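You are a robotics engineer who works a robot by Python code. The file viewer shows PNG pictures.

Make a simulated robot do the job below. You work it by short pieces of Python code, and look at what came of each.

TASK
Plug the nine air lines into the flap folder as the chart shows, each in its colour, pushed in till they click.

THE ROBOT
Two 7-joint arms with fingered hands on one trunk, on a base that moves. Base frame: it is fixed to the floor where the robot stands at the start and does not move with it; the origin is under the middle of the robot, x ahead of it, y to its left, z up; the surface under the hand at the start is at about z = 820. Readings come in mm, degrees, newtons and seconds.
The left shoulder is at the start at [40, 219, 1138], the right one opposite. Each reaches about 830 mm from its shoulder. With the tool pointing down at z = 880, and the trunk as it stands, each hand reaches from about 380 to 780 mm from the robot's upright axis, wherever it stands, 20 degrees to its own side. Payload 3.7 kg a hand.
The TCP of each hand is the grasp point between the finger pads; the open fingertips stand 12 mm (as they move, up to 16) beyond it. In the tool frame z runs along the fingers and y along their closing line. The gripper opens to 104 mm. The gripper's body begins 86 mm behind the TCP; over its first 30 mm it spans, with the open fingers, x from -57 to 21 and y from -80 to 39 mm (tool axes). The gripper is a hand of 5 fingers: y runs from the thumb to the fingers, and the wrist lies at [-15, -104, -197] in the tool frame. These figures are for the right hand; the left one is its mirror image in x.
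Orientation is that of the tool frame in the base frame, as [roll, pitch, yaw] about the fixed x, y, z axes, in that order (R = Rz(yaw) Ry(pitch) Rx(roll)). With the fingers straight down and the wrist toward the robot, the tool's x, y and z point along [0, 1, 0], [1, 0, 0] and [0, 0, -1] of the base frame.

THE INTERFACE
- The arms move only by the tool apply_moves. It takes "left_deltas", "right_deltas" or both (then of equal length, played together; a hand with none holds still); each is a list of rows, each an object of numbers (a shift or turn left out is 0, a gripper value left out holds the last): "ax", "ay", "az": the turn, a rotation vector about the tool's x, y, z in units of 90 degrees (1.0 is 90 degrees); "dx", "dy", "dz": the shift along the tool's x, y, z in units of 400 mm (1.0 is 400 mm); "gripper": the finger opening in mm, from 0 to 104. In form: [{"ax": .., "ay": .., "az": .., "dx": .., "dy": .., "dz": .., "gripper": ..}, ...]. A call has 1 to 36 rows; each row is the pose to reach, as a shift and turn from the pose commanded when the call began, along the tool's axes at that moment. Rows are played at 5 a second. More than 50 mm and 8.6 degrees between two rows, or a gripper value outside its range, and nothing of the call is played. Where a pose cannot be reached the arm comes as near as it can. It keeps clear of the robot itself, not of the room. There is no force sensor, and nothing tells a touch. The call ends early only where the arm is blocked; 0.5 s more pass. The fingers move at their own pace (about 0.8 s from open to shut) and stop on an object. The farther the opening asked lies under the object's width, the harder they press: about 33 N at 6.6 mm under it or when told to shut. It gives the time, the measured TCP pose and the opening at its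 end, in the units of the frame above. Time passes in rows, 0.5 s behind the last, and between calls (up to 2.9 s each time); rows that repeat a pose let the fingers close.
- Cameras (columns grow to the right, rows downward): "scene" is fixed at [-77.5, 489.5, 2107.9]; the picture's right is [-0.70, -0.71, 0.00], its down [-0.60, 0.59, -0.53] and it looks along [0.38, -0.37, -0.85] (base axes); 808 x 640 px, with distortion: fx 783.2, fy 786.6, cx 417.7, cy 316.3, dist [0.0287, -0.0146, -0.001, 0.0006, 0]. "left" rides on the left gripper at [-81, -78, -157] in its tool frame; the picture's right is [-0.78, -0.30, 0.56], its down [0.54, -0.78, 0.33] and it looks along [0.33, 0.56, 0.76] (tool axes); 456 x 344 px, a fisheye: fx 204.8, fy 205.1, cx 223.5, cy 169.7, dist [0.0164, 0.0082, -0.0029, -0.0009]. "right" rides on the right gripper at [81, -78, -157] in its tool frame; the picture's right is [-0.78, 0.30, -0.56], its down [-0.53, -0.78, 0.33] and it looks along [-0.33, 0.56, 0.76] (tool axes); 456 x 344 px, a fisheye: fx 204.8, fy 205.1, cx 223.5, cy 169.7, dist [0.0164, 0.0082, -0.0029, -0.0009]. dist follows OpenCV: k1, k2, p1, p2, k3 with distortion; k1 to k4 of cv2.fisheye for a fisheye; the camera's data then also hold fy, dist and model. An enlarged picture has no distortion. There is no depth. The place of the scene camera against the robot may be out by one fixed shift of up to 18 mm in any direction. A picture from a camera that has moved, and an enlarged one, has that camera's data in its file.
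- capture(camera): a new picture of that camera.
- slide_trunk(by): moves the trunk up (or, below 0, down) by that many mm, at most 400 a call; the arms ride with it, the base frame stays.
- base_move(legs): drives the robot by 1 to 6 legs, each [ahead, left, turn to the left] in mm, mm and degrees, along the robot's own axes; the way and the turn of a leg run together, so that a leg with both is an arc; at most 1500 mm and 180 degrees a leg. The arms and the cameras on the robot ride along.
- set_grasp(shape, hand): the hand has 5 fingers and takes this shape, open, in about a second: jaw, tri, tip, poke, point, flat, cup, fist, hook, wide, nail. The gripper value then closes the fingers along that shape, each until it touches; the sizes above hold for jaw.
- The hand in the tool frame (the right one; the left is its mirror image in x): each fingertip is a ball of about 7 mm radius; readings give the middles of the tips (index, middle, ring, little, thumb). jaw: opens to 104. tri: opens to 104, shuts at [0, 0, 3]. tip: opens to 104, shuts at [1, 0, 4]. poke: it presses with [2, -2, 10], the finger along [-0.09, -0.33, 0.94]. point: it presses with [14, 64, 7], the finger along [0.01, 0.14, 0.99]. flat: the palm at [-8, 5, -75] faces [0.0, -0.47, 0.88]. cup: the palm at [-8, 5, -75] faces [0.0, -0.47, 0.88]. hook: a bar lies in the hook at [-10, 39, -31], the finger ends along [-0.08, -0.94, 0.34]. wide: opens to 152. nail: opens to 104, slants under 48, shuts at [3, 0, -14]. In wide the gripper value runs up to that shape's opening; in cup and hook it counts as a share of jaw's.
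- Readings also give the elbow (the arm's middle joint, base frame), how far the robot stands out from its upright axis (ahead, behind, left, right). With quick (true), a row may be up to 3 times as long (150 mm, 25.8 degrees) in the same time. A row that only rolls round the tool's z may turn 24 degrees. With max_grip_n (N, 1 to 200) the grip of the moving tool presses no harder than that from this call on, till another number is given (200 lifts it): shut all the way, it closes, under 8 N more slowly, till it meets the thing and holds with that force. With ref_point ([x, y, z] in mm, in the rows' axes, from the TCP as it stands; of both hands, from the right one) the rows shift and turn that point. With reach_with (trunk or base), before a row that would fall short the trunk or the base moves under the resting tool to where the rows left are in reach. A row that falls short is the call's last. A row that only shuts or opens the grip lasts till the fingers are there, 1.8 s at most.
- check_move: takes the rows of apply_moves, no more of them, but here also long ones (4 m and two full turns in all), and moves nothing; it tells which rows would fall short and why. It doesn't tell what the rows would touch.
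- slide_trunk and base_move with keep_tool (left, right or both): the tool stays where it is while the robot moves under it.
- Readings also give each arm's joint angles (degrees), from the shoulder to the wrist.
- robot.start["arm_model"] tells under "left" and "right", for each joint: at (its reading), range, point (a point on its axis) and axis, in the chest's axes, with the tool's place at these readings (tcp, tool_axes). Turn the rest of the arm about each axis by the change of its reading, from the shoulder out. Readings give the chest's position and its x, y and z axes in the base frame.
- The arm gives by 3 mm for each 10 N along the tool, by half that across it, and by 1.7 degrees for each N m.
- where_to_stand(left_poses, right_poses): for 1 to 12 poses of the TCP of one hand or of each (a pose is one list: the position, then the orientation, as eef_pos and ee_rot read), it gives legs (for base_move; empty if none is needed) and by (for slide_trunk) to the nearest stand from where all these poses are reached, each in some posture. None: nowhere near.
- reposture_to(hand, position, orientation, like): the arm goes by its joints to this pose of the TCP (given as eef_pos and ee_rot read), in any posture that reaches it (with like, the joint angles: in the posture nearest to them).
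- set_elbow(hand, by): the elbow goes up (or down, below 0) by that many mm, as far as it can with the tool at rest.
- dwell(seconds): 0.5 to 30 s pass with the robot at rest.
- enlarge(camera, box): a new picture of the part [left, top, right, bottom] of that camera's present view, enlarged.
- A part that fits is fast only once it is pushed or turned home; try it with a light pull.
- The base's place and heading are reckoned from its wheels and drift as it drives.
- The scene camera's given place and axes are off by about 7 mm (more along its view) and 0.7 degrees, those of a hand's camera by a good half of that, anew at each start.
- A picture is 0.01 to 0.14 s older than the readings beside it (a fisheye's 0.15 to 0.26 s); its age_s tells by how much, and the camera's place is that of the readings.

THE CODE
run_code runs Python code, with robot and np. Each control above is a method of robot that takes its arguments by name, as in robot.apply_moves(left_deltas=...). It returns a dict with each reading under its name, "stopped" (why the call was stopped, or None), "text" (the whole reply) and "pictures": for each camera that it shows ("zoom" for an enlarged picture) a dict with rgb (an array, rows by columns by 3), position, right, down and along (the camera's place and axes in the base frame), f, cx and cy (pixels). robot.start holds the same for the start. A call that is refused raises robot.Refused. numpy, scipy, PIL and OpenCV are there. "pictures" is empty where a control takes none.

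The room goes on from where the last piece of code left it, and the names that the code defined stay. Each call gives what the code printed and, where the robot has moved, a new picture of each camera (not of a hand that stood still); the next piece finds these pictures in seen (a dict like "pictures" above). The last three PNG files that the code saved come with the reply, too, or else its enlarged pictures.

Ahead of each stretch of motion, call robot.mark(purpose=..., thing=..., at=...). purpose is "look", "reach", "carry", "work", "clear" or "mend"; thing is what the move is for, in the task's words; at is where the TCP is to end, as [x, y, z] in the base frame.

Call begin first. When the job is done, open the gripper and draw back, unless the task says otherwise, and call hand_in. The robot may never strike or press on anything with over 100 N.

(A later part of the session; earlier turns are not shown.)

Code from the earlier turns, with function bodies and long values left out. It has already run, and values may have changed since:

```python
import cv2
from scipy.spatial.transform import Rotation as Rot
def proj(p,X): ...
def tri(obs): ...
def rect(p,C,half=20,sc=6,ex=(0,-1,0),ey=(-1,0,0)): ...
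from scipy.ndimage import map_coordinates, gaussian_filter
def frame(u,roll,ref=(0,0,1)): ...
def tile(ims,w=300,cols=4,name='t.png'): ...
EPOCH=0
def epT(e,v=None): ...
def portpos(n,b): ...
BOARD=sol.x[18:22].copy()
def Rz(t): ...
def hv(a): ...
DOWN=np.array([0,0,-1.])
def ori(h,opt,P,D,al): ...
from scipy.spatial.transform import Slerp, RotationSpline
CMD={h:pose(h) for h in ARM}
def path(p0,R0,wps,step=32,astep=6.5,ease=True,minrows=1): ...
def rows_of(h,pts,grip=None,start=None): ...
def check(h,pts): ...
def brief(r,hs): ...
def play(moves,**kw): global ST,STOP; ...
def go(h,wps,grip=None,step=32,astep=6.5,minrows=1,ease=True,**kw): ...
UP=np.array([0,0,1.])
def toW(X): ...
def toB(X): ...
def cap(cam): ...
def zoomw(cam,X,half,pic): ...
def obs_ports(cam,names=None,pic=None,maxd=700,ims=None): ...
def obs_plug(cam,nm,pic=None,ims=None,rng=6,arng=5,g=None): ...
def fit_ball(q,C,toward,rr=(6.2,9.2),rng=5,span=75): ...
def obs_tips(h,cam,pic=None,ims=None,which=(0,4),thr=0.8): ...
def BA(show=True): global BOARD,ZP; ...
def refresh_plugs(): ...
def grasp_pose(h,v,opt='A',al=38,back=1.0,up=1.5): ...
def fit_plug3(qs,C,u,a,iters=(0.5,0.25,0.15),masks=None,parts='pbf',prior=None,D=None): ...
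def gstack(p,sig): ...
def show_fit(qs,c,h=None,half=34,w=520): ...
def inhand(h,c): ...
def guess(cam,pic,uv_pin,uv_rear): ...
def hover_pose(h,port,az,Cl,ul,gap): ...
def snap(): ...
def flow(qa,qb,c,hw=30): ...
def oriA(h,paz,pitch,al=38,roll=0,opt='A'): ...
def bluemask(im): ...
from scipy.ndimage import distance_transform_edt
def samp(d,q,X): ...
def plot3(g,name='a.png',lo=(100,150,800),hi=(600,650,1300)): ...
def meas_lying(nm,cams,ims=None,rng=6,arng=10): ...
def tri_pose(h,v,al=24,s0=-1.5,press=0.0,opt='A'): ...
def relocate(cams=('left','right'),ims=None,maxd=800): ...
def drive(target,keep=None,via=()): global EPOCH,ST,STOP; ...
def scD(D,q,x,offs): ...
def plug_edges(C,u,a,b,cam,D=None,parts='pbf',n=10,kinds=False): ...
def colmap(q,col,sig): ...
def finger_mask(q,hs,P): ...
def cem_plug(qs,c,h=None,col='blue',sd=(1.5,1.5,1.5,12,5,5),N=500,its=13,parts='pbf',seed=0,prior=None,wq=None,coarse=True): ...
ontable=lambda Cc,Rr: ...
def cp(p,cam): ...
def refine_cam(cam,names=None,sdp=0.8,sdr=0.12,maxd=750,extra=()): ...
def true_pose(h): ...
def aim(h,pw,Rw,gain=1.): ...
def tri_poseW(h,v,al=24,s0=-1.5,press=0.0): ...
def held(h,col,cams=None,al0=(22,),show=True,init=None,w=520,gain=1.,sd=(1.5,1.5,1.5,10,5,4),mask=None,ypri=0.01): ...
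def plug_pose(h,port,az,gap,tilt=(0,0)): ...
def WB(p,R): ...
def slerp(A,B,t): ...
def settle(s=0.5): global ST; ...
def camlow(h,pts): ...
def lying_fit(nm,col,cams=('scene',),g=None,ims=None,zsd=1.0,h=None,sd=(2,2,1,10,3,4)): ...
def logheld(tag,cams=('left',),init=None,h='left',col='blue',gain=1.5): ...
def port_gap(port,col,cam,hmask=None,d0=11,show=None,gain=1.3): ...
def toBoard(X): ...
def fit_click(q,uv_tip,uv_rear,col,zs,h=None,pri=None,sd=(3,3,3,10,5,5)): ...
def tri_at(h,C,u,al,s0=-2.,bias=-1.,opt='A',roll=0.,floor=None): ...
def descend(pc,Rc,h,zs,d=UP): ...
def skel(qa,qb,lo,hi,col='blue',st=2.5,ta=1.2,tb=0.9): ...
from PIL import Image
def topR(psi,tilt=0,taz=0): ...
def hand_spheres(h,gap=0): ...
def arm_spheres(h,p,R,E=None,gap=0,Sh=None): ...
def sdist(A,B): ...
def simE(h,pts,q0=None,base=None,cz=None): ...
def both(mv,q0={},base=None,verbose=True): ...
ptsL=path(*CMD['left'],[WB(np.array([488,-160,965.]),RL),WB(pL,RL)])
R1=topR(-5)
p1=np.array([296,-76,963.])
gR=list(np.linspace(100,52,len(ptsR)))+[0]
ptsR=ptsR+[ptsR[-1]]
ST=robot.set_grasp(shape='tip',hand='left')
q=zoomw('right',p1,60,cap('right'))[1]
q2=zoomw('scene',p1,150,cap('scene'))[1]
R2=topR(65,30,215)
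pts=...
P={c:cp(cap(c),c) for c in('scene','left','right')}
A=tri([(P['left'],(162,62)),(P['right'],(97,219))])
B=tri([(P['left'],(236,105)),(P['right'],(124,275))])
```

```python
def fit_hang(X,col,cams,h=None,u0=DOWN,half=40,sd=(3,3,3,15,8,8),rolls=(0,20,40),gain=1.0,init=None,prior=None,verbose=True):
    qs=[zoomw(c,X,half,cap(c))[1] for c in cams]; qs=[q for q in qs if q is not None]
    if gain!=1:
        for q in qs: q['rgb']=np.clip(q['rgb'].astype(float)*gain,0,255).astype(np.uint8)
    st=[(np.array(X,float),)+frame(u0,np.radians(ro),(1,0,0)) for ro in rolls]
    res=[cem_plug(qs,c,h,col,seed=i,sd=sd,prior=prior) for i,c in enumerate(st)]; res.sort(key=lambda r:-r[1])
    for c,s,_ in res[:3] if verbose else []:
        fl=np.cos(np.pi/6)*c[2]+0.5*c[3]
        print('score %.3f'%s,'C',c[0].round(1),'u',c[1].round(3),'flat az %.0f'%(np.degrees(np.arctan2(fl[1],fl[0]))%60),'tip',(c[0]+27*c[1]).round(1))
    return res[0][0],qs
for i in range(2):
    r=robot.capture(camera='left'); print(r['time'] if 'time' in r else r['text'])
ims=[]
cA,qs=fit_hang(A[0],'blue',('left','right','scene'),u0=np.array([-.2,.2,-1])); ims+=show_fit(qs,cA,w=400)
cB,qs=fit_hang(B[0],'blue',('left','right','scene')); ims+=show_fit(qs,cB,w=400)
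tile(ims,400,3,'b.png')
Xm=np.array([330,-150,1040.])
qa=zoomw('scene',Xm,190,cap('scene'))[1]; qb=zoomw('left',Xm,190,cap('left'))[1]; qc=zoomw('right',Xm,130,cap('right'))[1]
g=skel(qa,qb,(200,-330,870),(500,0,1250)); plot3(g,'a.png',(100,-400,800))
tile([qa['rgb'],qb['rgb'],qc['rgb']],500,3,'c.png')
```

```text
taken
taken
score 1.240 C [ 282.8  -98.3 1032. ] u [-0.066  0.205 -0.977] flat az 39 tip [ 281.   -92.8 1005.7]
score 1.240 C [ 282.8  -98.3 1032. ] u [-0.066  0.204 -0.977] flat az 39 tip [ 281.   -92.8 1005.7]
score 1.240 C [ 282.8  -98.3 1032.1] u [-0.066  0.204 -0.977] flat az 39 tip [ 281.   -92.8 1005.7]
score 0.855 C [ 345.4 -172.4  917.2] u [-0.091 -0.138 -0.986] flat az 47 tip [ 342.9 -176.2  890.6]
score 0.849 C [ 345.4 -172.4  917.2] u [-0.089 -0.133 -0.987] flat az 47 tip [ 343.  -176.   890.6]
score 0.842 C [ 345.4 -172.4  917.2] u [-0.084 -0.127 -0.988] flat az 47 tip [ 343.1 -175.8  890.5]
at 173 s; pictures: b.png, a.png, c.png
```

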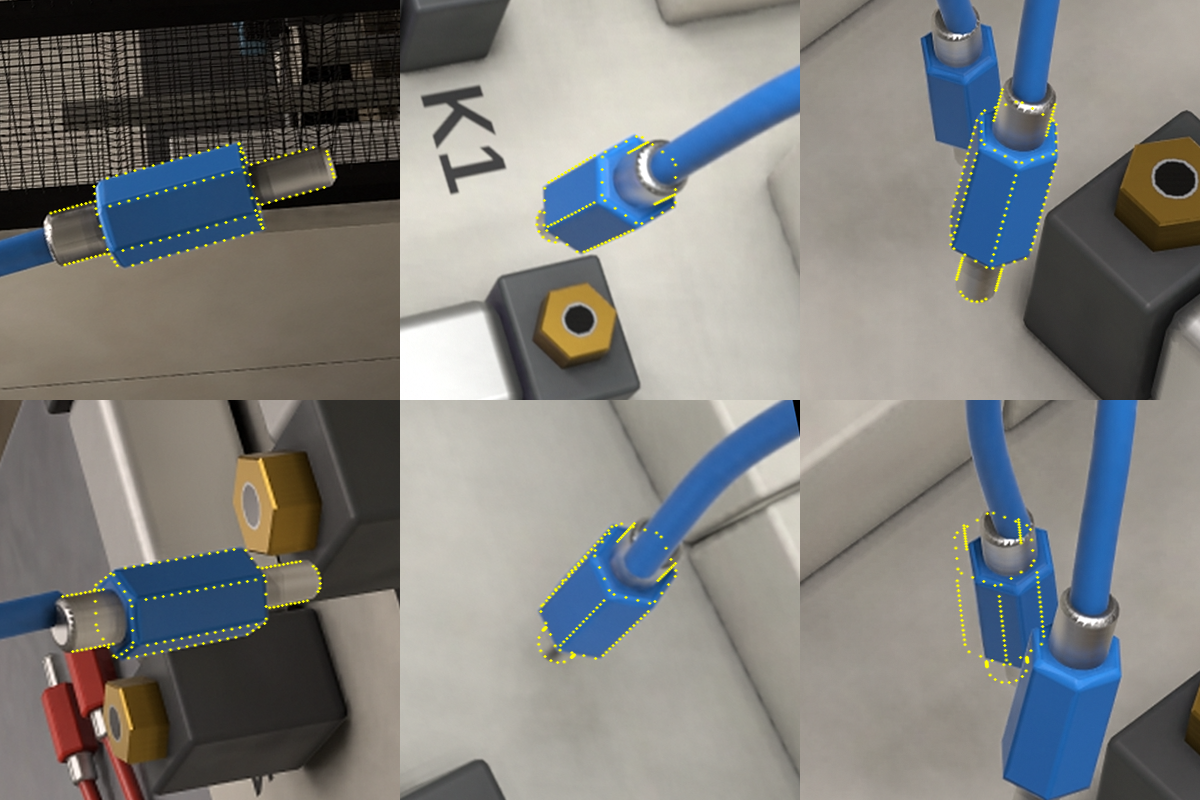

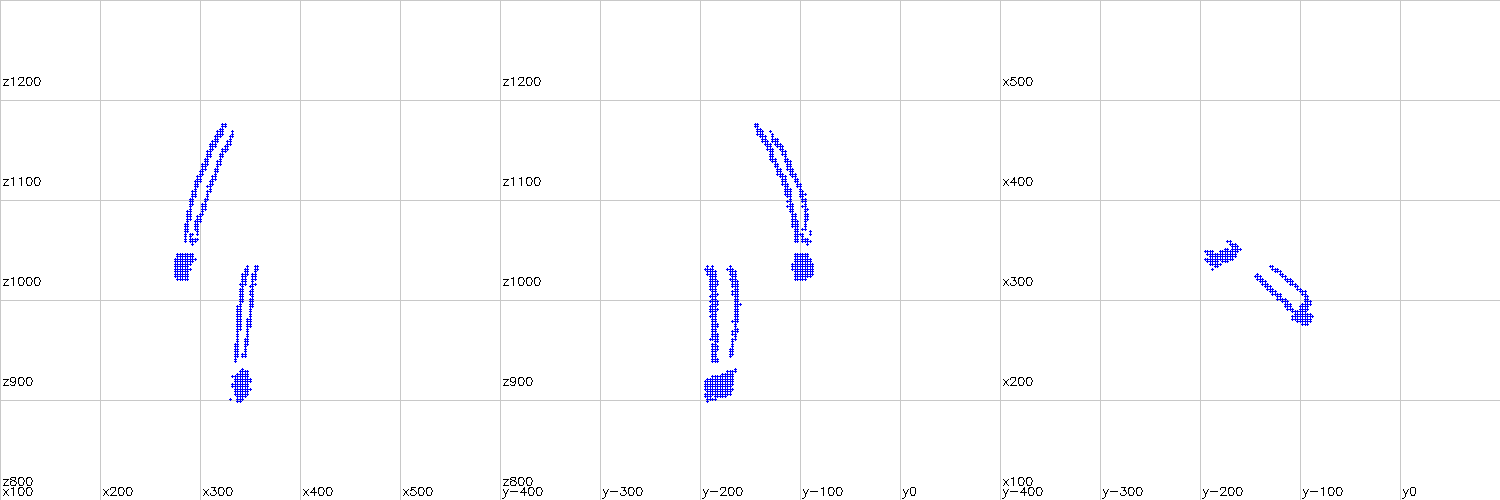

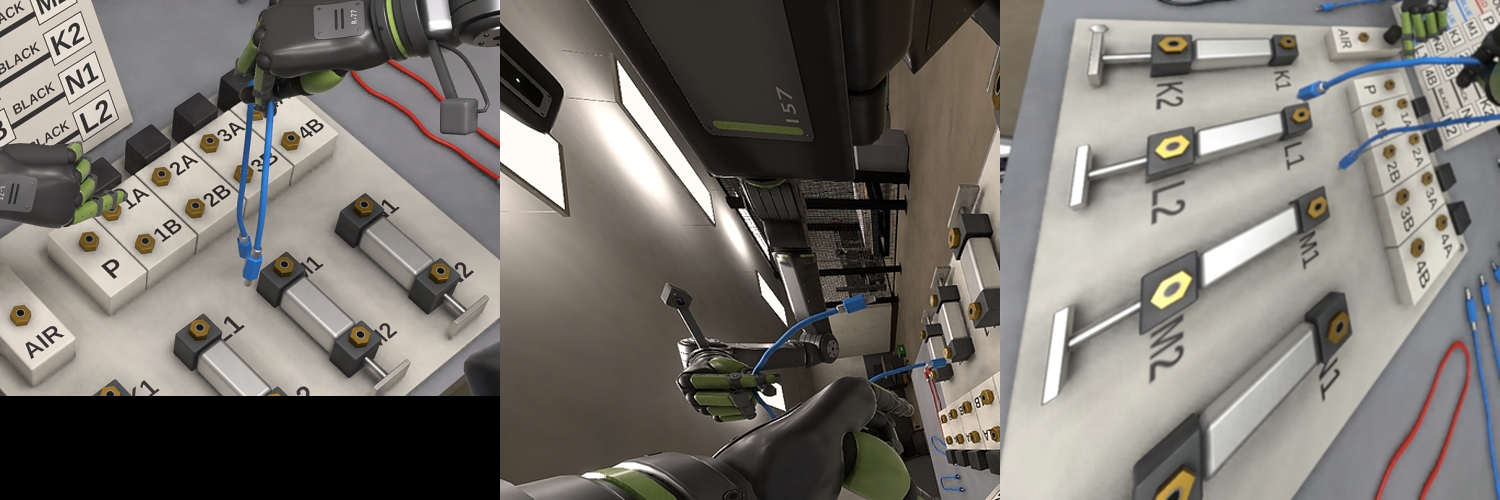

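```python
def cmask(q,col):
    f=q['rgb'].astype(np.float32); S=f.sum(2)+30
    if col=='blue': return np.clip(((f[...,2]-f[...,0])/S-0.08)/0.16,0,1)
    if col=='red': return np.clip(((f[...,0]-f[...,1])/S-0.2)/0.12,0,1)*np.clip(1-(f[...,1]-f[...,2])/S/0.12,0,1)
    return np.clip((95-f.mean(2))/55,0,1)
def coarse_find(qs,X,col,u=DOWN,rng=18,st=1.5,top=3):
    u=np.array(u,float)/np.linalg.norm(u); t=np.arange(-rng,rng+.1,st); Gd=np.stack(np.meshgrid(t,t,t),-1).reshape(-1,3)+X; sc=np.zeros(len(Gd))
    for q in qs:
        ppm=np.linalg.norm(proj(q,X+q['right'])-proj(q,X)); m=cv2.GaussianBlur(cmask(q,col),(0,0),max(0.8*ppm,0.7))
        v=q['position']-X; v/=np.linalg.norm(v); s=np.cross(u,v); sn=np.linalg.norm(s); s/=sn; w=np.cross(v,s); L=13*sn+7*abs(u@v)*0.6
        ins=[a*L*w+b*s for a in(-.75,-.3,.3,.75) for b in(-4.8,4.8)]; out=[a*L*w+b*s for a in(-.7,0,.7) for b in(-10.5,10.5)]+[a*(L+4.5)*w+b*s for a in(-1,1) for b in(-5.5,5.5)]
        u0=proj(q,X)[0]; F=lambda o:cv2.warpAffine(m,np.float32([[1,0,-(proj(q,X+o)[0]-u0)[0]],[0,1,-(proj(q,X+o)[0]-u0)[1]]]),m.shape[::-1],borderMode=cv2.BORDER_REPLICATE)
        M=np.mean([F(o) for o in ins],0)-np.mean([F(o) for o in out],0); uv=proj(q,Gd); sc+=map_coordinates(M,[uv[:,1],uv[:,0]],order=1,cval=0)
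    sc-=0.05*(np.linalg.norm(Gd-X,axis=1)/rng)**2; out=[]
    for i in np.argsort(-sc)[:3000]:
        if all(np.linalg.norm(Gd[i]-o[0])>7 for o in out): out.append((Gd[i],sc[i]/len(qs)))
        if len(out)==top: break
    return out
def flataz(c):
    fl=np.cos(np.pi/6)*c[2]+0.5*c[3]; return np.degrees(np.arctan2(fl[1],fl[0]))%60
def fit_hang(X,col,cams,h=None,u0=DOWN,half=44,sd=(1.5,1.5,1.5,15,7,7),rolls=(0,20,40),gain=1.0,prior=None,rng=16,top=1,show='t.png',w=440):
    X=np.array(X,float); qs=[zoomw(c,X,half,cap(c))[1] for c in cams]; qs=[q for q in qs if q is not None]
    if gain!=1:
        for q in qs: q['rgb']=np.clip(q['rgb'].astype(float)*gain,0,255).astype(np.uint8)
    cand=coarse_find(qs,X,col,u0,rng,top=top) if rng else [(X,0)]
    st=[(x,)+frame(u0,np.radians(ro),(1,0,0)) for x,_ in cand for ro in rolls]
    res=[cem_plug(qs,c,h,col,seed=i,sd=sd,prior=prior) for i,c in enumerate(st)]; res.sort(key=lambda r:-r[1])
    for c,s,_ in res[:2]: print('score %.3f'%s,'C',c[0].round(1),'u',c[1].round(3),'flat az %.0f'%flataz(c),'tip',(c[0]+27*c[1]).round(1),'coarse %.2f'%cand[0][1])
    c=res[0][0]; ims=show_fit(qs,c,h,w=w)
    if show: tile(ims,w,len(ims),show)
    return c,qs,ims
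cB,qs,_=fit_hang(B[0],'blue',('left','right','scene'),rng=20)
```

```text
score 0.850 C [ 345.3 -172.4  917.3] u [-0.091 -0.134 -0.987] flat az 47 tip [ 342.8 -176.   890.6] coarse 0.70
score 0.834 C [ 345.3 -172.4  917.3] u [-0.082 -0.123 -0.989] flat az 47 tip [ 343.1 -175.7  890.6] coarse 0.70
at 173 s; pictures: t.png
```

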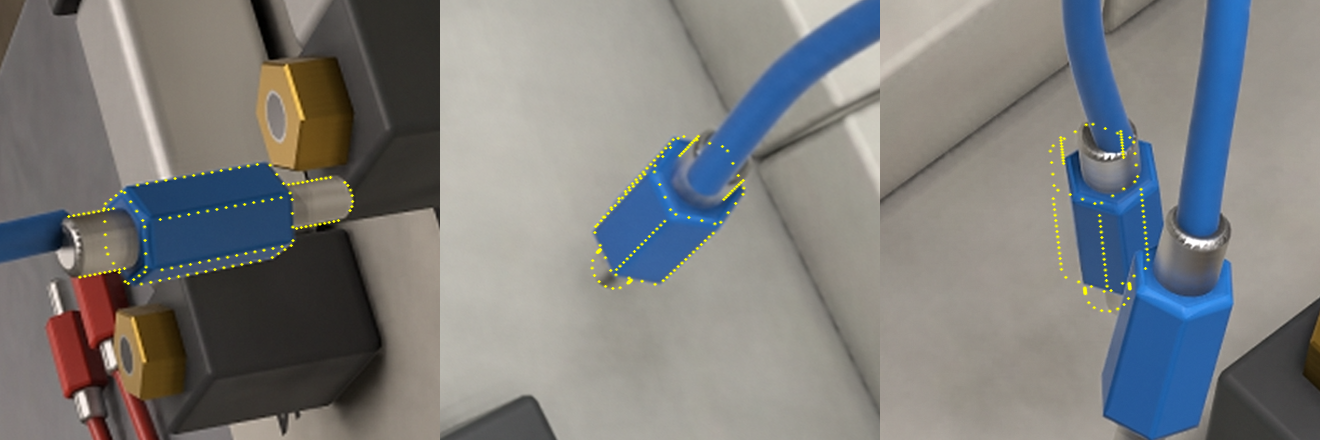

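```python
def blob(cam,X,col,half=30):
    p=cap(cam); q=zoomw(cam,X,half,p)[1]; v=q['position']-X; v/=np.linalg.norm(v); s=np.cross(DOWN,v); s/=np.linalg.norm(s); w=np.cross(v,s)
    im,Pp=rect(q,X,22,4,s,w); m=cmask({'rgb':im},col)>0.5; d=distance_transform_edt(m)>4.5*4
    k=Pp[d].mean(0)-X if d.any() else np.full(3,np.nan); return np.array([k@s,k@w]).round(1),p.get('age_s')
X=np.array([342,-173,917.])
for i in range(8):
    print(ST['time'],[ (c,)+blob(c,X,'blue') for c in('left','right')]); settle(0.6)
Image.fromarray(cap('left')['rgb']).save('t.png')
```

```text
164.7 [('left', array([2. , 2.9]), 0.208), ('right', array([-0.8,  0.6]), 0.205)]
174.0 [('left', array([5.1, 4.5]), 0.217), ('right', array([-1.2,  3.8]), 0.204)]
175.3 [('left', array([-0.3,  2.3]), 0.207), ('right', array([-1.2,  0.4]), 0.208)]
176.7 [('left', array([2.1, 2.7]), 0.208), ('right', array([-0., -0.]), 0.202)]
177.6 [('left', array([1.3, 2.5]), 0.203), ('right', array([-0.4, -0.5]), 0.21)]
178.6 [('left', array([1.5, 2.7]), 0.212), ('right', array([-0.6,  0.1]), 0.222)]
179.6 [('left', array([1.7, 3.6]), 0.223), ('right', array([-0.2,  0.3]), 0.221)]
180.2 [('left', array([2.6, 3.3]), 0.222), ('right', array([-0.1, -0.2]), 0.22)]
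at 181 s; pictures: scene, t.png
```

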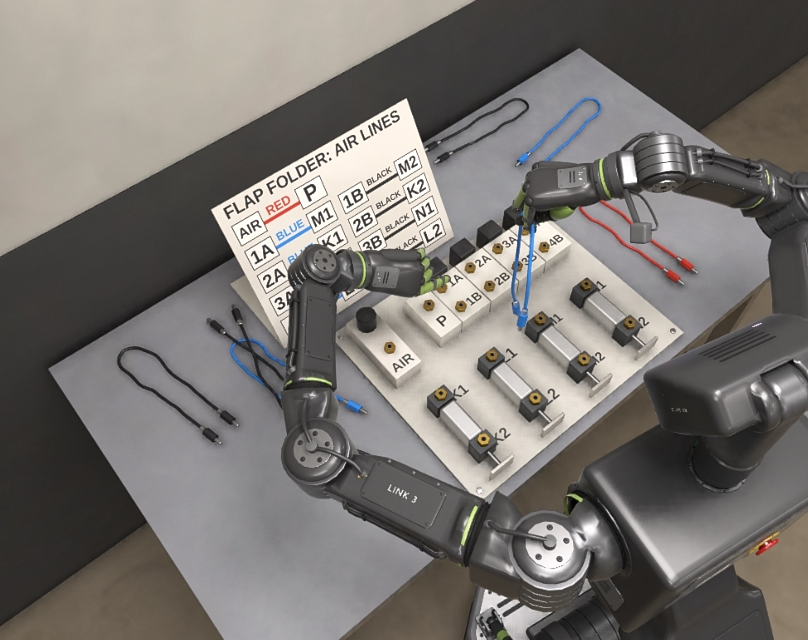

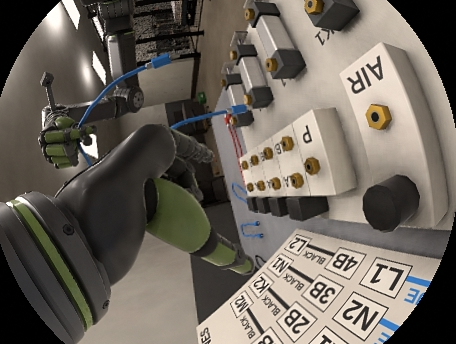

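```python
def spath(p0,R0,wps,step=36,astep=6.5,boxes=(5,4),minrows=1):
    """as path, but timed so that a hanging plug is not set swinging"""
    fine=[(np.array(p0,float),R0)]+path(p0,R0,wps,step/10,astep/10,ease=False); tot=(len(fine)-1)/10
    n=max(int(np.ceil(tot)),1); v=np.ones(n)
    for b in boxes: v=np.convolve(v,np.ones(b))
    u=np.cumsum(v)/v.sum()*(len(fine)-1); P=np.array([f[0] for f in fine]); fr=Slerp(np.arange(len(fine)),Rot.from_matrix([f[1] for f in fine]))
    return [(np.array([np.interp(t,np.arange(len(fine)),P[:,k]) for k in range(3)]),fr(min(t,len(fine)-1)).as_matrix()) for t in u]
def stretch(pts,n,start):
    """resample a path to n rows"""
    allp=[start]+list(pts); P=np.array([f[0] for f in allp]); fr=Slerp(np.arange(len(allp)),Rot.from_matrix([f[1] for f in allp]))
    return [(np.array([np.interp(t,np.arange(len(allp)),P[:,k]) for k in range(3)]),fr(t).as_matrix()) for t in np.linspace(0,len(pts),n+1)[1:]]
PIN=np.array([0,-0.4,3.9])
def pinch_pose(h,C,az,al=40,u=DOWN,up=2.5):
    """world tool pose that pinches a hanging plug (centre C) from the side az"""
    R=ori(h,'A',DOWN,-hv(az),al); return np.array(C)-up*np.array(u)-R@PIN,R
cB,qs,_=fit_hang(X,'blue',('left','right','scene'),rng=8)
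pH,RH=true_pose('right'); offB=cB[0]-pH; offA=cA[0]-pH
yaw=30; Y=Rz(np.radians(yaw)); Ct=portpos('2A',BOARD)+UP*(27+18)
pH2=Ct-Y@offB; RH2=Y@RH; print(pH2,'A will hang at',pH2+Y@offA)
tH=aim('right',pH2,RH2); mid=(0.5*(CMD['right'][0]+tH[0])+UP*16,slerp(CMD['right'][1],tH[1],0.5))
ptsH=spath(*CMD['right'],[mid,tH],step=30)
pI,RI=pinch_pose('left',Ct,107); pre=pI-50*RI[:,2]
ptsI=stretch(path(*CMD['left'],[aim('left',pre,RI)]),len(ptsH),CMD['left'])
q=both({'left':ptsI,'right':ptsH}); both({'left':path(*ptsI[-1],[aim('left',pI-UP*30,RI)]),'right':[ptsH[-1]]},q)
print(sdist(arm_spheres('left',pre,RI),np.array([np.r_[pH2+Y@offA-UP*t,7] for t in(0,20)])))
print([(p+Rz(np.radians(yaw*i/len(ptsH)))@offB).round().tolist() for i,(p,R) in enumerate(ptsH)])
```

```text
score 1.144 C [ 345.7 -172.1  917. ] u [-0.085 -0.133 -0.987] flat az 46 tip [ 343.4 -175.7  890.3] coarse 0.69
score 1.131 C [ 345.7 -172.1  917. ] u [-0.085 -0.132 -0.988] flat az 47 tip [ 343.5 -175.7  890.3] coarse 0.69
[ 474.43051566 -179.29759379 1171.87623665] A will hang at [ 390.47067501 -166.98221442 1044.1521664 ]
left 12 rows; min margin 27 end 32 jump 2 q [79, 18, -72, 50, 130, -77, -140] elbow [ 310.  200. 1087.]
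right 12 rows; min margin 31 end 31 jump 11 q [96, 14, -52, 44, 110, -84, -56] elbow [ 166. -360. 1181.]
  arms gap 104 at row 11 spheres [21, 0] end 104
left 4 rows; min margin 17 end 17 jump 7 q [76, 5, -71, 29, 127, -79, -151] elbow [ 298.  132. 1068.]
right 1 rows; min margin 31 end 31 jump 0 q [96, 14, -52, 44, 110, -84, -56] elbow [ 166. -360. 1181.]
  arms gap 112 at row 0 spheres [21, 0] end 138
(np.float64(34.20402665796187), (np.int64(16), np.int64(1)))
[[349.0, -172.0, 918.0], [354.0, -173.0, 920.0], [362.0, -175.0, 924.0], [375.0, -178.0, 930.0], [394.0, -182.0, 936.0], [415.0, -186.0, 939.0], [436.0, -191.0, 939.0], [454.0, -194.0, 937.0], [468.0, -197.0, 934.0], [477.0, -199.0, 931.0], [481.0, -199.0, 930.0], [483.0, -199.0, 929.0]]
at 181 s; pictures: t.png
```

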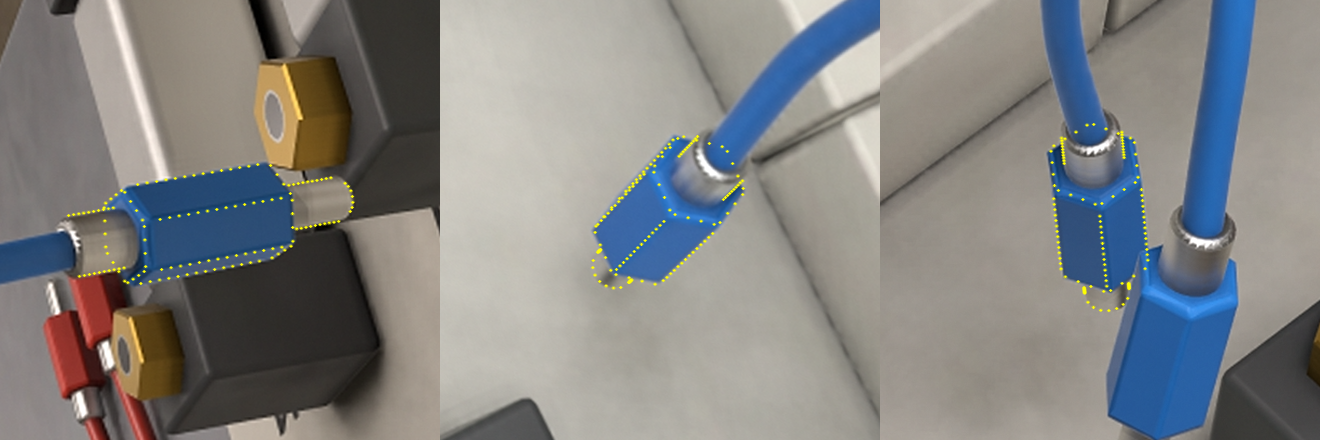

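```python
pI,RI=pinch_pose('left',Ct,112); pre=pI-50*RI[:,2]
ptsI=stretch(path(*CMD['left'],[aim('left',pre,RI)]),len(ptsH),CMD['left'])
robot.mark(purpose='carry',thing='blue air line to 2A',at=ptsH[-1][0].tolist())
r=play({'left':(ptsI,list(np.linspace(100,42,len(ptsI)))),'right':(ptsH,0)}); settle(1.0)
for c in('left','right'): refine_cam(c)
cB,qs,_=fit_hang(Ct,'blue',('left','right','scene'),h='left',rng=12)
print(blob('left',Ct,'blue'),blob('right',Ct,'blue'))
```

```text
t 184.1 stopped None
left [ 470.  -159.9  964.2] err [-1.1 -0.2 -0.3] [-0.4 -0.1  0. ] gap 41.0 tips [-0.3, 28.2, 4.6] [0.3, -28.9, 3.1] q [82, 23, -81, 61, 136, -66, -136] elbow [313.4, 228.6, 1099.5] cz 1136.8
right [ 475.5 -180.5 1171.9] err [-1.3 -1.7 -0.2] [-0.  -0.1 -0. ] gap 0.0 tips [5.5, -14.9, -3.7] [-5.1, 7.0, -4.6] q [95, 16, -51, 48, 109, -83, -54] elbow [162.6, -370.3, 1178.6] cz 1136.8
left pose fix [-0.22 -1.58 -0.53  0.06  0.06  0.02] sd [0.14 0.13 0.18 0.03 0.03 0.03] ports ['P', '1A', '1B', '2A', '2B', 'L1', '3B', 'M1', 'M2', '4B'] rms 0.03
right pose fix [ 0.31  1.37 -0.11 -0.04 -0.   -0.02] sd [0.38 0.35 0.25 0.05 0.05 0.02] ports ['AIR', '1B', 'K1', 'K2', '2B', 'L1', 'L2', '3A', '3B', 'M1'] rms 0.05
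score 0.863 C [ 480.8 -199.   929.5] u [-0.018 -0.174 -0.985] flat az 16 tip [ 480.3 -203.7  902.9] coarse 0.54
score 0.863 C [ 480.7 -199.   929.5] u [-0.019 -0.174 -0.985] flat az 16 tip [ 480.2 -203.7  902.9] coarse 0.54
(array([-1.3,  1.8]), 0.206) (array([-0.5,  4.7]), 0.203)
at 186 s; pictures: scene, right, left, t.png
```

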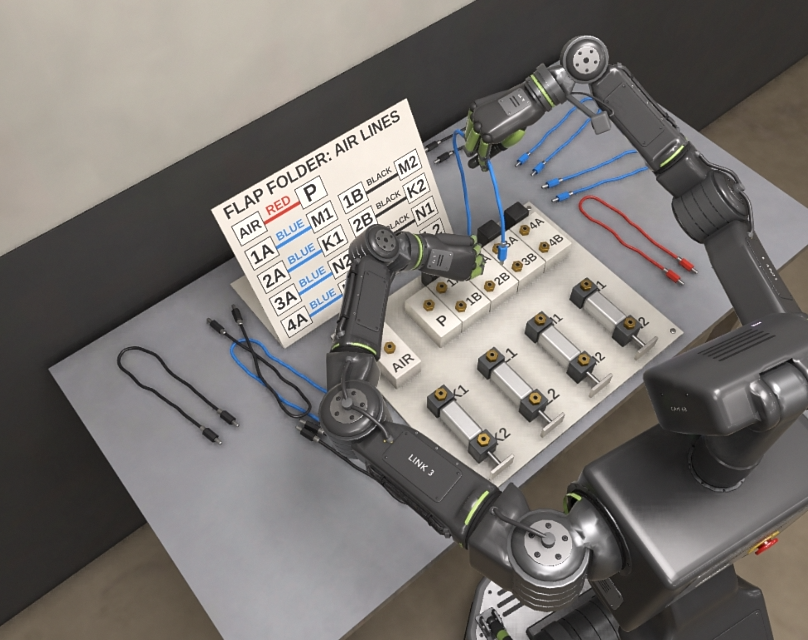

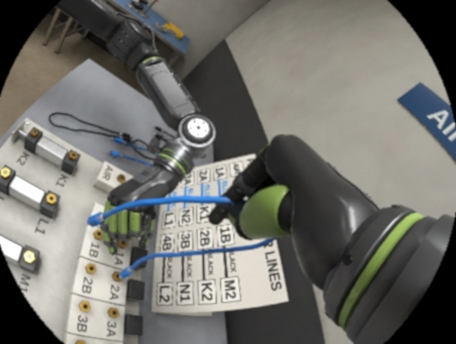

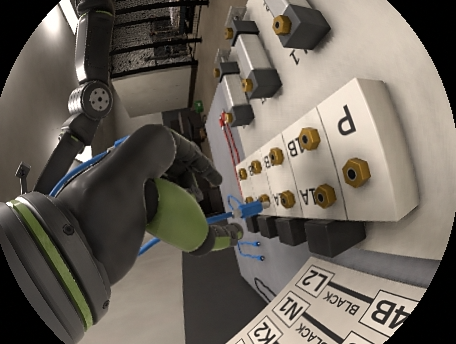

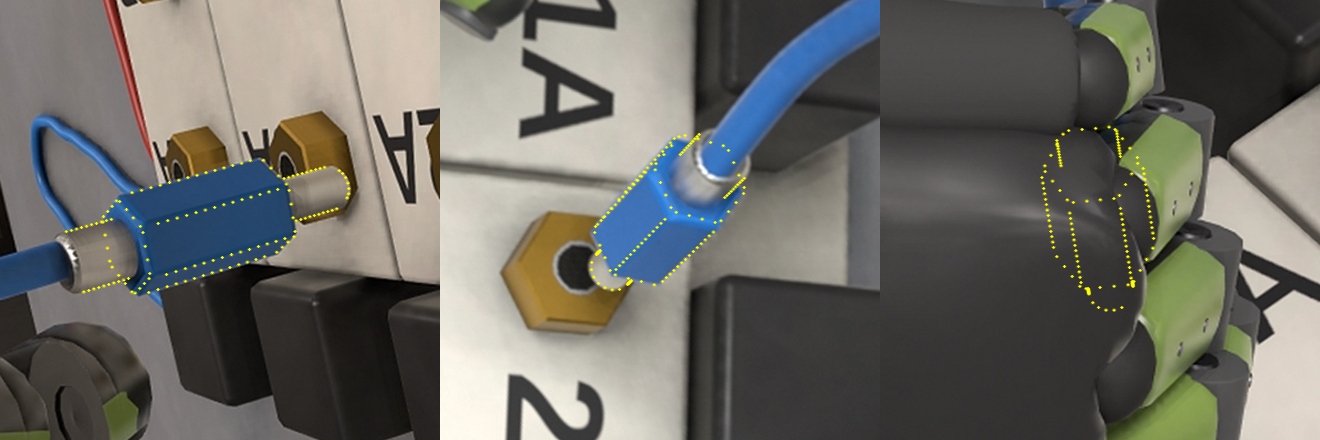

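```python
def inpinch(h,c,tag=''):
    pt,Rt=true_pose(h); sx=1 if h=='right' else -1; t=np.array(ST[h+'_fingertips']); m=0.5*(t[0]+t[4]); Cl=Rt.T@(c[0]-pt); ul=Rt.T@c[1]
    ym=(t[0,1]-7+t[4,1]+8.2)/2; d=Cl-np.array([m[0],ym,m[2]]); n=np.cross(ul,[0,1,0])*sx; n/=np.linalg.norm(n)
    print(tag,'axis beyond the tips %.1f, sideways %.1f, tips behind the centre %.1f, alpha %.1f beta %.1f'%(d@n,d[1]-(d@ul)*ul[1],d@ul,np.degrees(np.arctan2(ul[2],sx*ul[0])),np.degrees(np.arcsin(ul[1]))),'roll %.0f'%((np.degrees(np.arctan2(c[2]@np.cross(c[1],Rt[:,1]),c[2]@Rt[:,1]))%60)-30),'tips',t[0],t[4])
    return Cl,ul
pI,RI=pinch_pose('left',cB[0],110,33,cB[1])
pts=path(*CMD['left'],[aim('left',pI,RI)],step=16)
robot.mark(purpose='reach',thing='blue plug for 2A',at=pts[-1][0].tolist())
r=play({'left':(pts,list(np.linspace(42,30,len(pts))))}); settle(0.5)
for c in('left',): refine_cam(c)
cB,qs,_=fit_hang(cB[0],'blue',('left','right'),h='left',rng=0,u0=cB[1],w=600); inpinch('left',cB)
```

```text
t 187.0 stopped None
left [ 480.5 -196.6  934.2] err [-1.4 -0.7 -0.3] [-0.   0.  -0.2] gap 28.6 tips [-2.1, 20.4, 4.7] [-0.4, -19.5, 3.1] q [77, 16, -77, 49, 136, -67, -148] elbow [307.6, 188.2, 1070.9] cz 1136.8
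left pose fix [-0.85 -0.17  0.53  0.03  0.04 -0.07] sd [0.18 0.22 0.27 0.06 0.09 0.04] ports ['P', '1A', '1B', '2A', '2B', '3B'] rms 0.02
score 1.218 C [ 480.3 -200.3  929.1] u [-0.014 -0.157 -0.987] flat az 15 tip [ 479.9 -204.6  902.5] coarse 0.00
score 1.218 C [ 480.3 -200.3  929.1] u [-0.014 -0.158 -0.987] flat az 15 tip [ 479.9 -204.6  902.5] coarse 0.00
 axis beyond the tips 1.4, sideways -1.1, tips behind the centre 4.1, alpha 41.6 beta 4.0 roll 5 tips [ 0.5 21.6  3.8] [ -0.1 -23.1   2.6]
at 187 s; pictures: scene, left, t.png
```

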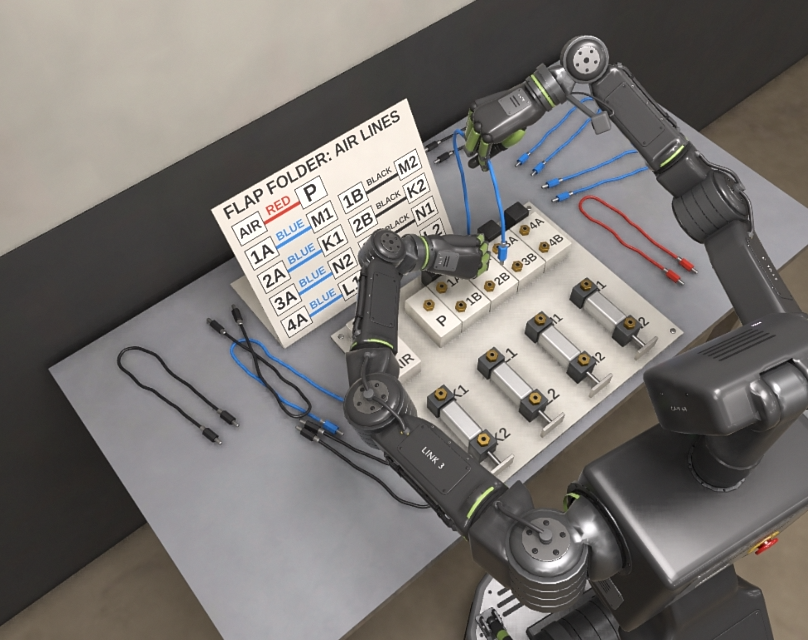

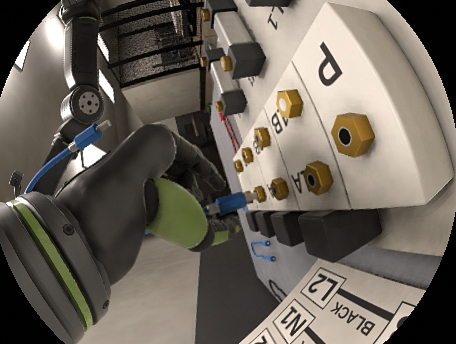

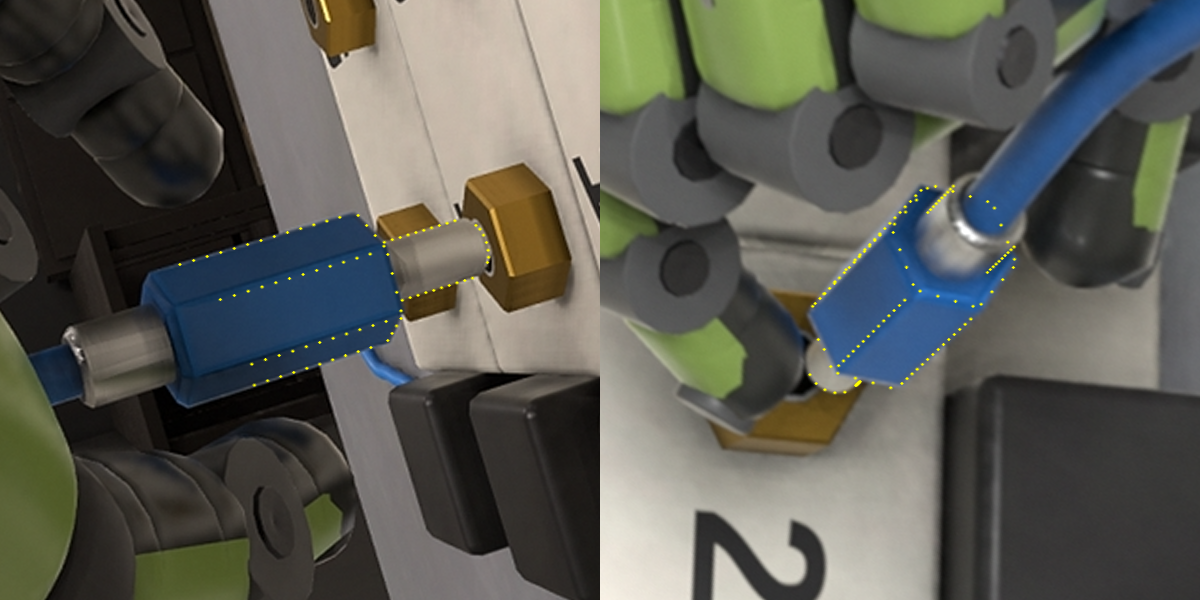

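```python
pc,Rc=CMD['left']; Dv=-hv(110)
robot.mark(purpose='reach',thing='blue plug for 2A (pinch)',at=pc.tolist())
r=play({'left':([(pc+1.0*Dv,Rc)]*2,[20,0])},max_grip_n=15); settle(0.5)
refine_cam('left')
cB,qs,_=fit_hang(cB[0],'blue',('left','right'),h='left',rng=0,u0=cB[1],w=600); inpinch('left',cB)
```

```text
t 188.6 stopped None
left [ 481.3 -197.   936. ] err [-0.9 -0.2  1.5] [ 0.1  0.  -0.2] gap 16.6 tips [-1.7, 11.1, 2.8] [-1.0, -13.3, 1.4] q [77, 16, -77, 49, 136, -67, -148] elbow [308.4, 188.2, 1072.5] cz 1136.8
left pose fix [-0.65 -0.48  0.44  0.03 -0.01 -0.02] sd [0.18 0.21 0.27 0.06 0.09 0.04] ports ['P', '1A', '1B', '2A', '2B', '3B'] rms 0.03
score 1.212 C [ 477.8 -200.   929.2] u [ 0.036 -0.122 -0.992] flat az 15 tip [ 478.8 -203.2  902.4] coarse 0.00
score 1.212 C [ 477.8 -200.   929.2] u [ 0.036 -0.122 -0.992] flat az 15 tip [ 478.8 -203.3  902.4] coarse 0.00
 axis beyond the tips -0.1, sideways 1.8, tips behind the centre 4.5, alpha 40.6 beta 0.6 roll 5 tips [-1.1 12.1  4. ] [ -1.1 -13.1   2.3]
at 189 s; pictures: scene, left, t.png
```

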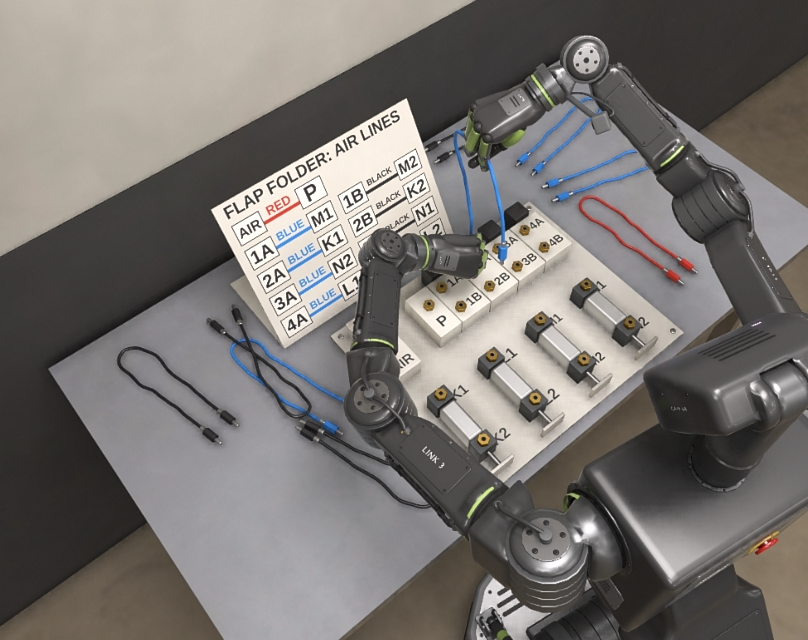

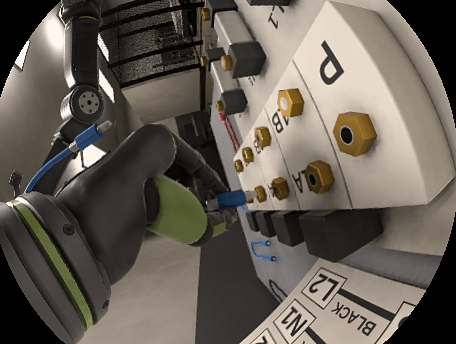

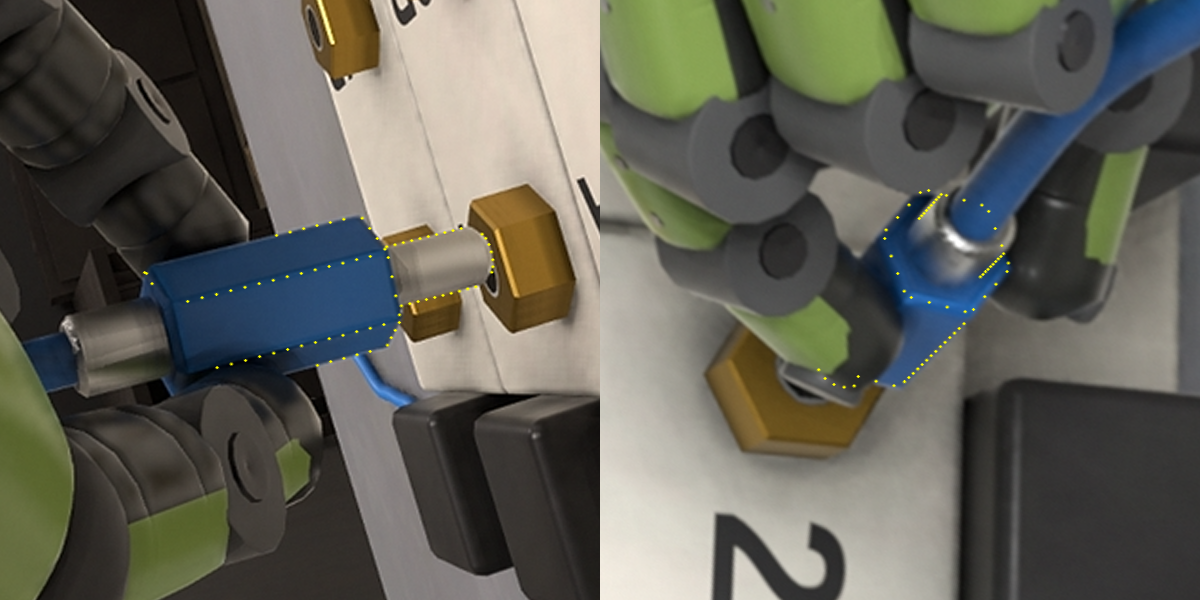

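```python
OTHER={'left':'right','right':'left'}
def hinge_point(h,c):
    pt,Rt=true_pose(h); t=np.array(ST[h+'_fingertips']); m=pt+Rt@(0.5*(t[0]+t[4])); s=(c[0]-m)@c[1]
    return c[0]-s*c[1],s,pt,Rt
def align_targets(h,port,c,gap,az,al=40,Leff=167,dH=None):
    Xh,s,pt,Rt=hinge_point(h,c); Xl=Rt.T@(Xh-pt); ul=Rt.T@c[1]
    Rn=ori(h,'A',DOWN,-hv(az),al); D=-hv(az); y=Rn[:,1]
    Rn=Rot.from_rotvec(np.cross(y,DOWN)*ul[1]).as_matrix()@Rn      # takes out the sideways lean in the pinch
    Xt=portpos(port,BOARD)+UP*(gap+27+s); th=np.arcsin(c[1]@D)
    tI=aim(h,Xt-Rn@Xl,Rn); H=OTHER[h]; Re,_=epT(EPOCH)
    d=Xt-Xh+Leff*th*D if dH is None else dH
    print('hinge lean %.1f deg, move'%np.degrees(th),(Xt-Xh).round(1),'holder',np.round(d,1))
    return tI,(CMD[H][0]+Re.T@d,CMD[H][1])
def report(port,c,az):
    e=c[0]+27*c[1]-portpos(port,BOARD); D=-hv(az); S=np.cross(UP,D)
    print(port,'tip: forward %.2f sideways %.2f height %.2f | lean forward %.1f sideways %.1f'%(e@D,e@S,e[2],np.degrees(c[1]@D),np.degrees(c[1]@S))); return e
tI,tH=align_targets('left','2A',cB,4,110,40)
ptsI=path(*CMD['left'],[tI],step=6,astep=2.5); ptsH=stretch(path(*CMD['right'],[tH]),len(ptsI),CMD['right'])
both({'left':ptsI,'right':ptsH})
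robot.mark(purpose='carry',thing='blue plug to 2A',at=tI[0].tolist())
r=play({'left':(ptsI,0),'right':(ptsH,0)}); settle(0.5)
for c in('left','right'): refine_cam(c)
cB,qs,_=fit_hang(portpos('2A',BOARD)+UP*31,'blue',('left','right'),h='left',rng=0,w=600); inpinch('left',cB); report('2A',cB,110)
```

```text
hinge lean 7.3 deg, move [  4.3  -0.  -14.1] holder [ 11.6 -20.  -14.1]
left 5 rows; min margin 24 end 26 jump 4 q [78, 9, -75, 38, 130, -73, -145] elbow [ 304.  155. 1074.]
right 5 rows; min margin 25 end 25 jump 5 q [96, 14, -54, 37, 112, -85, -62] elbow [ 168. -355. 1184.]
  arms gap 122 at row 4 spheres [21, 0] end 122
t 191.4 stopped None
left [ 486.1 -197.   921. ] err [-0.5  0.1  0.3] [ 0.2 -0.  -0.3] gap 12.5 tips [-1.1, 12.1, 4.0] [-1.1, -13.1, 2.3] q [79, 11, -79, 41, 134, -71, -145] elbow [305.9, 160.1, 1082.5] cz 1136.8
right [ 488.8 -199.6 1157.7] err [ 0.4 -0.9 -0.4] [ 0.1 -0.1 -0.1] gap 0.0 tips [4.8, -13.0, -3.5] [-5.1, 7.0, -4.6] q [95, 14, -51, 41, 109, -85, -60] elbow [164.5, -359.5, 1177.4] cz 1136.8
left pose fix [ 0.06 -2.87 -0.17  0.03  0.01  0.06] sd [0.19 0.2  0.28 0.06 0.09 0.04] ports ['P', '1A', '1B', '2A', '2B', '3B'] rms 0.03
right pose fix [ 0.46  1.24  1.39 -0.05 -0.02  0.02] sd [0.35 0.3  0.21 0.04 0.05 0.01] ports ['AIR', 'K1', 'K2', '2B', 'L1', 'L2', '3A', '3B', 'M1', '4A', '4B'] rms 0.07
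score 1.058 C [ 482.  -198.9  915. ] u [ 0.026 -0.013 -1.   ] flat az 12 tip [ 482.7 -199.3  888.1] coarse 0.00
score 1.057 C [ 482.  -198.9  915. ] u [ 0.027 -0.011 -1.   ] flat az 12 tip [ 482.7 -199.2  888.1] coarse 0.00
 axis beyond the tips -3.2, sideways 2.2, tips behind the centre 2.7, alpha 41.3 beta -0.4 roll 8 tips [-1.1 12.1  4. ] [ -1.1 -13.1   2.3]
2A tip: forward 0.13 sideways 0.82 height 3.94 | lean forward 1.2 sideways 1.2
at 192 s; pictures: scene, right, left, t.png
```

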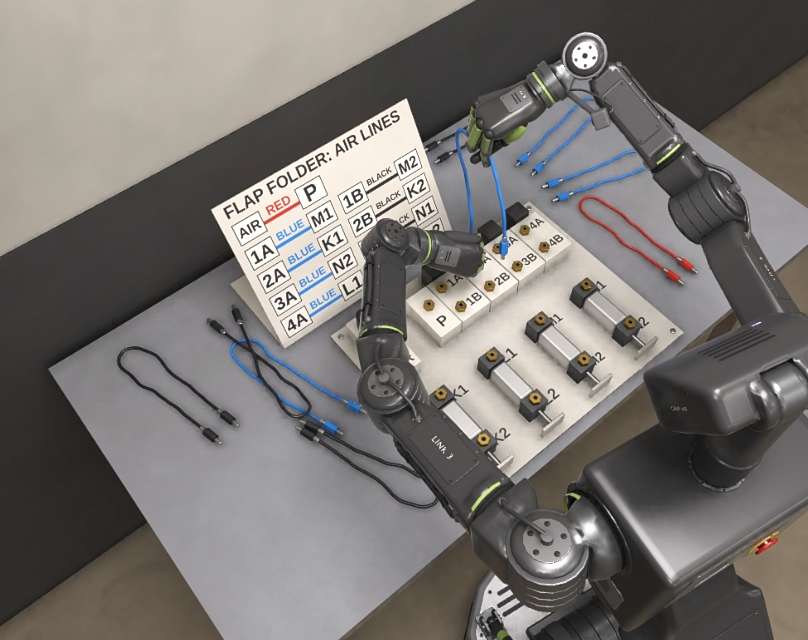

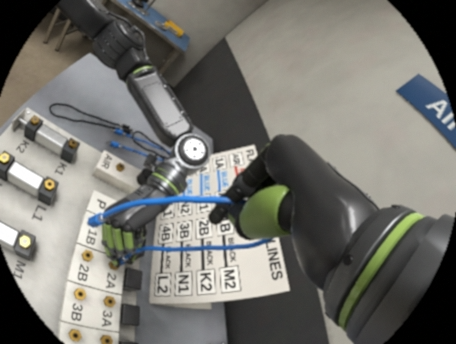

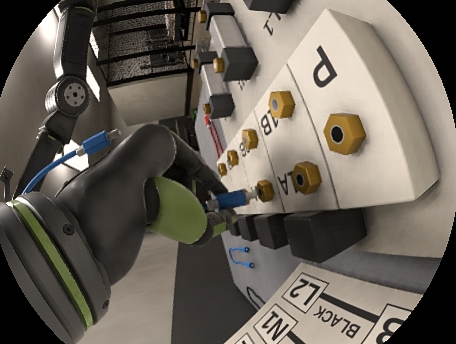

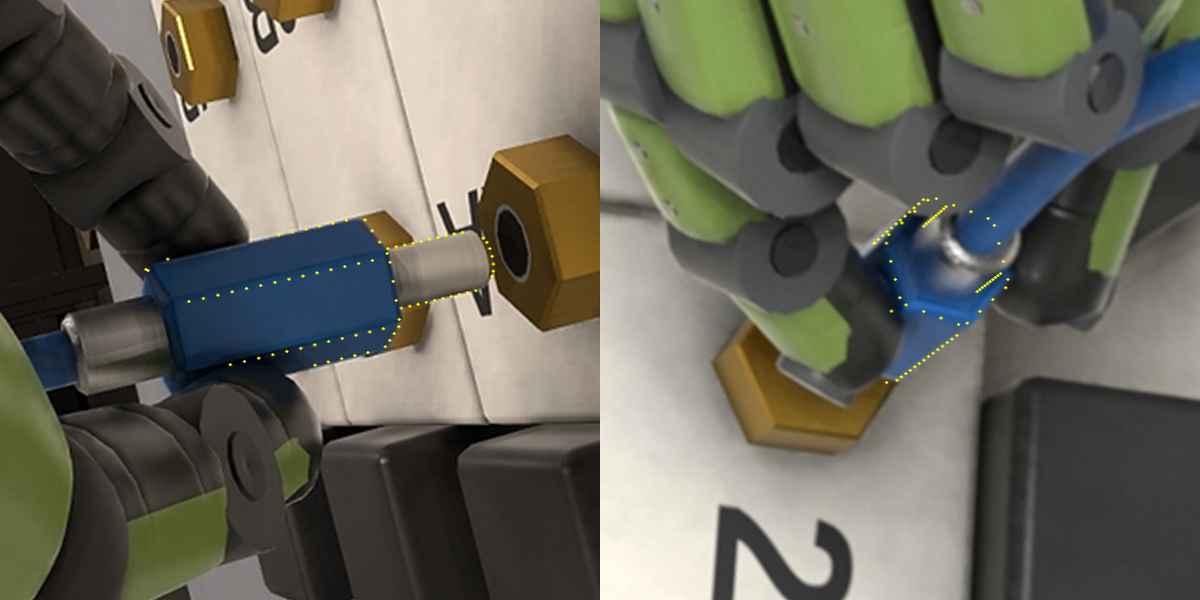

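```python
pt,Rt=true_pose('left'); print(pt)
t=np.array(ST['left_fingertips']); m=pt+Rt@(0.5*(t[0]+t[4]))
X0=m+Rt[:,1]*1.8+DOWN*4.5; print(X0)
cB,qs,_=fit_hang(X0,'blue',('left','right'),h='left',rng=0,w=700,sd=(1,1,1,10,3,3)); inpinch('left',cB); report('2A',cB,110)
```

```text
[ 484.62430981 -199.49589657  920.75688072]
[ 484.01491486 -201.52459942  913.36982092]
score 1.055 C [ 482.  -199.1  915. ] u [ 0.026 -0.014 -1.   ] flat az 12 tip [ 482.7 -199.4  888. ] coarse 0.00
score 1.054 C [ 482. -199.  915.] u [ 0.026 -0.013 -1.   ] flat az 12 tip [ 482.7 -199.4  888. ] coarse 0.00
 axis beyond the tips -3.1, sideways 2.3, tips behind the centre 2.8, alpha 41.4 beta -0.4 roll 8 tips [-1.1 12.1  4. ] [ -1.1 -13.1   2.3]
2A tip: forward 0.29 sideways 0.73 height 3.90 | lean forward 1.3 sideways 1.1
at 192 s; pictures: t.png
```

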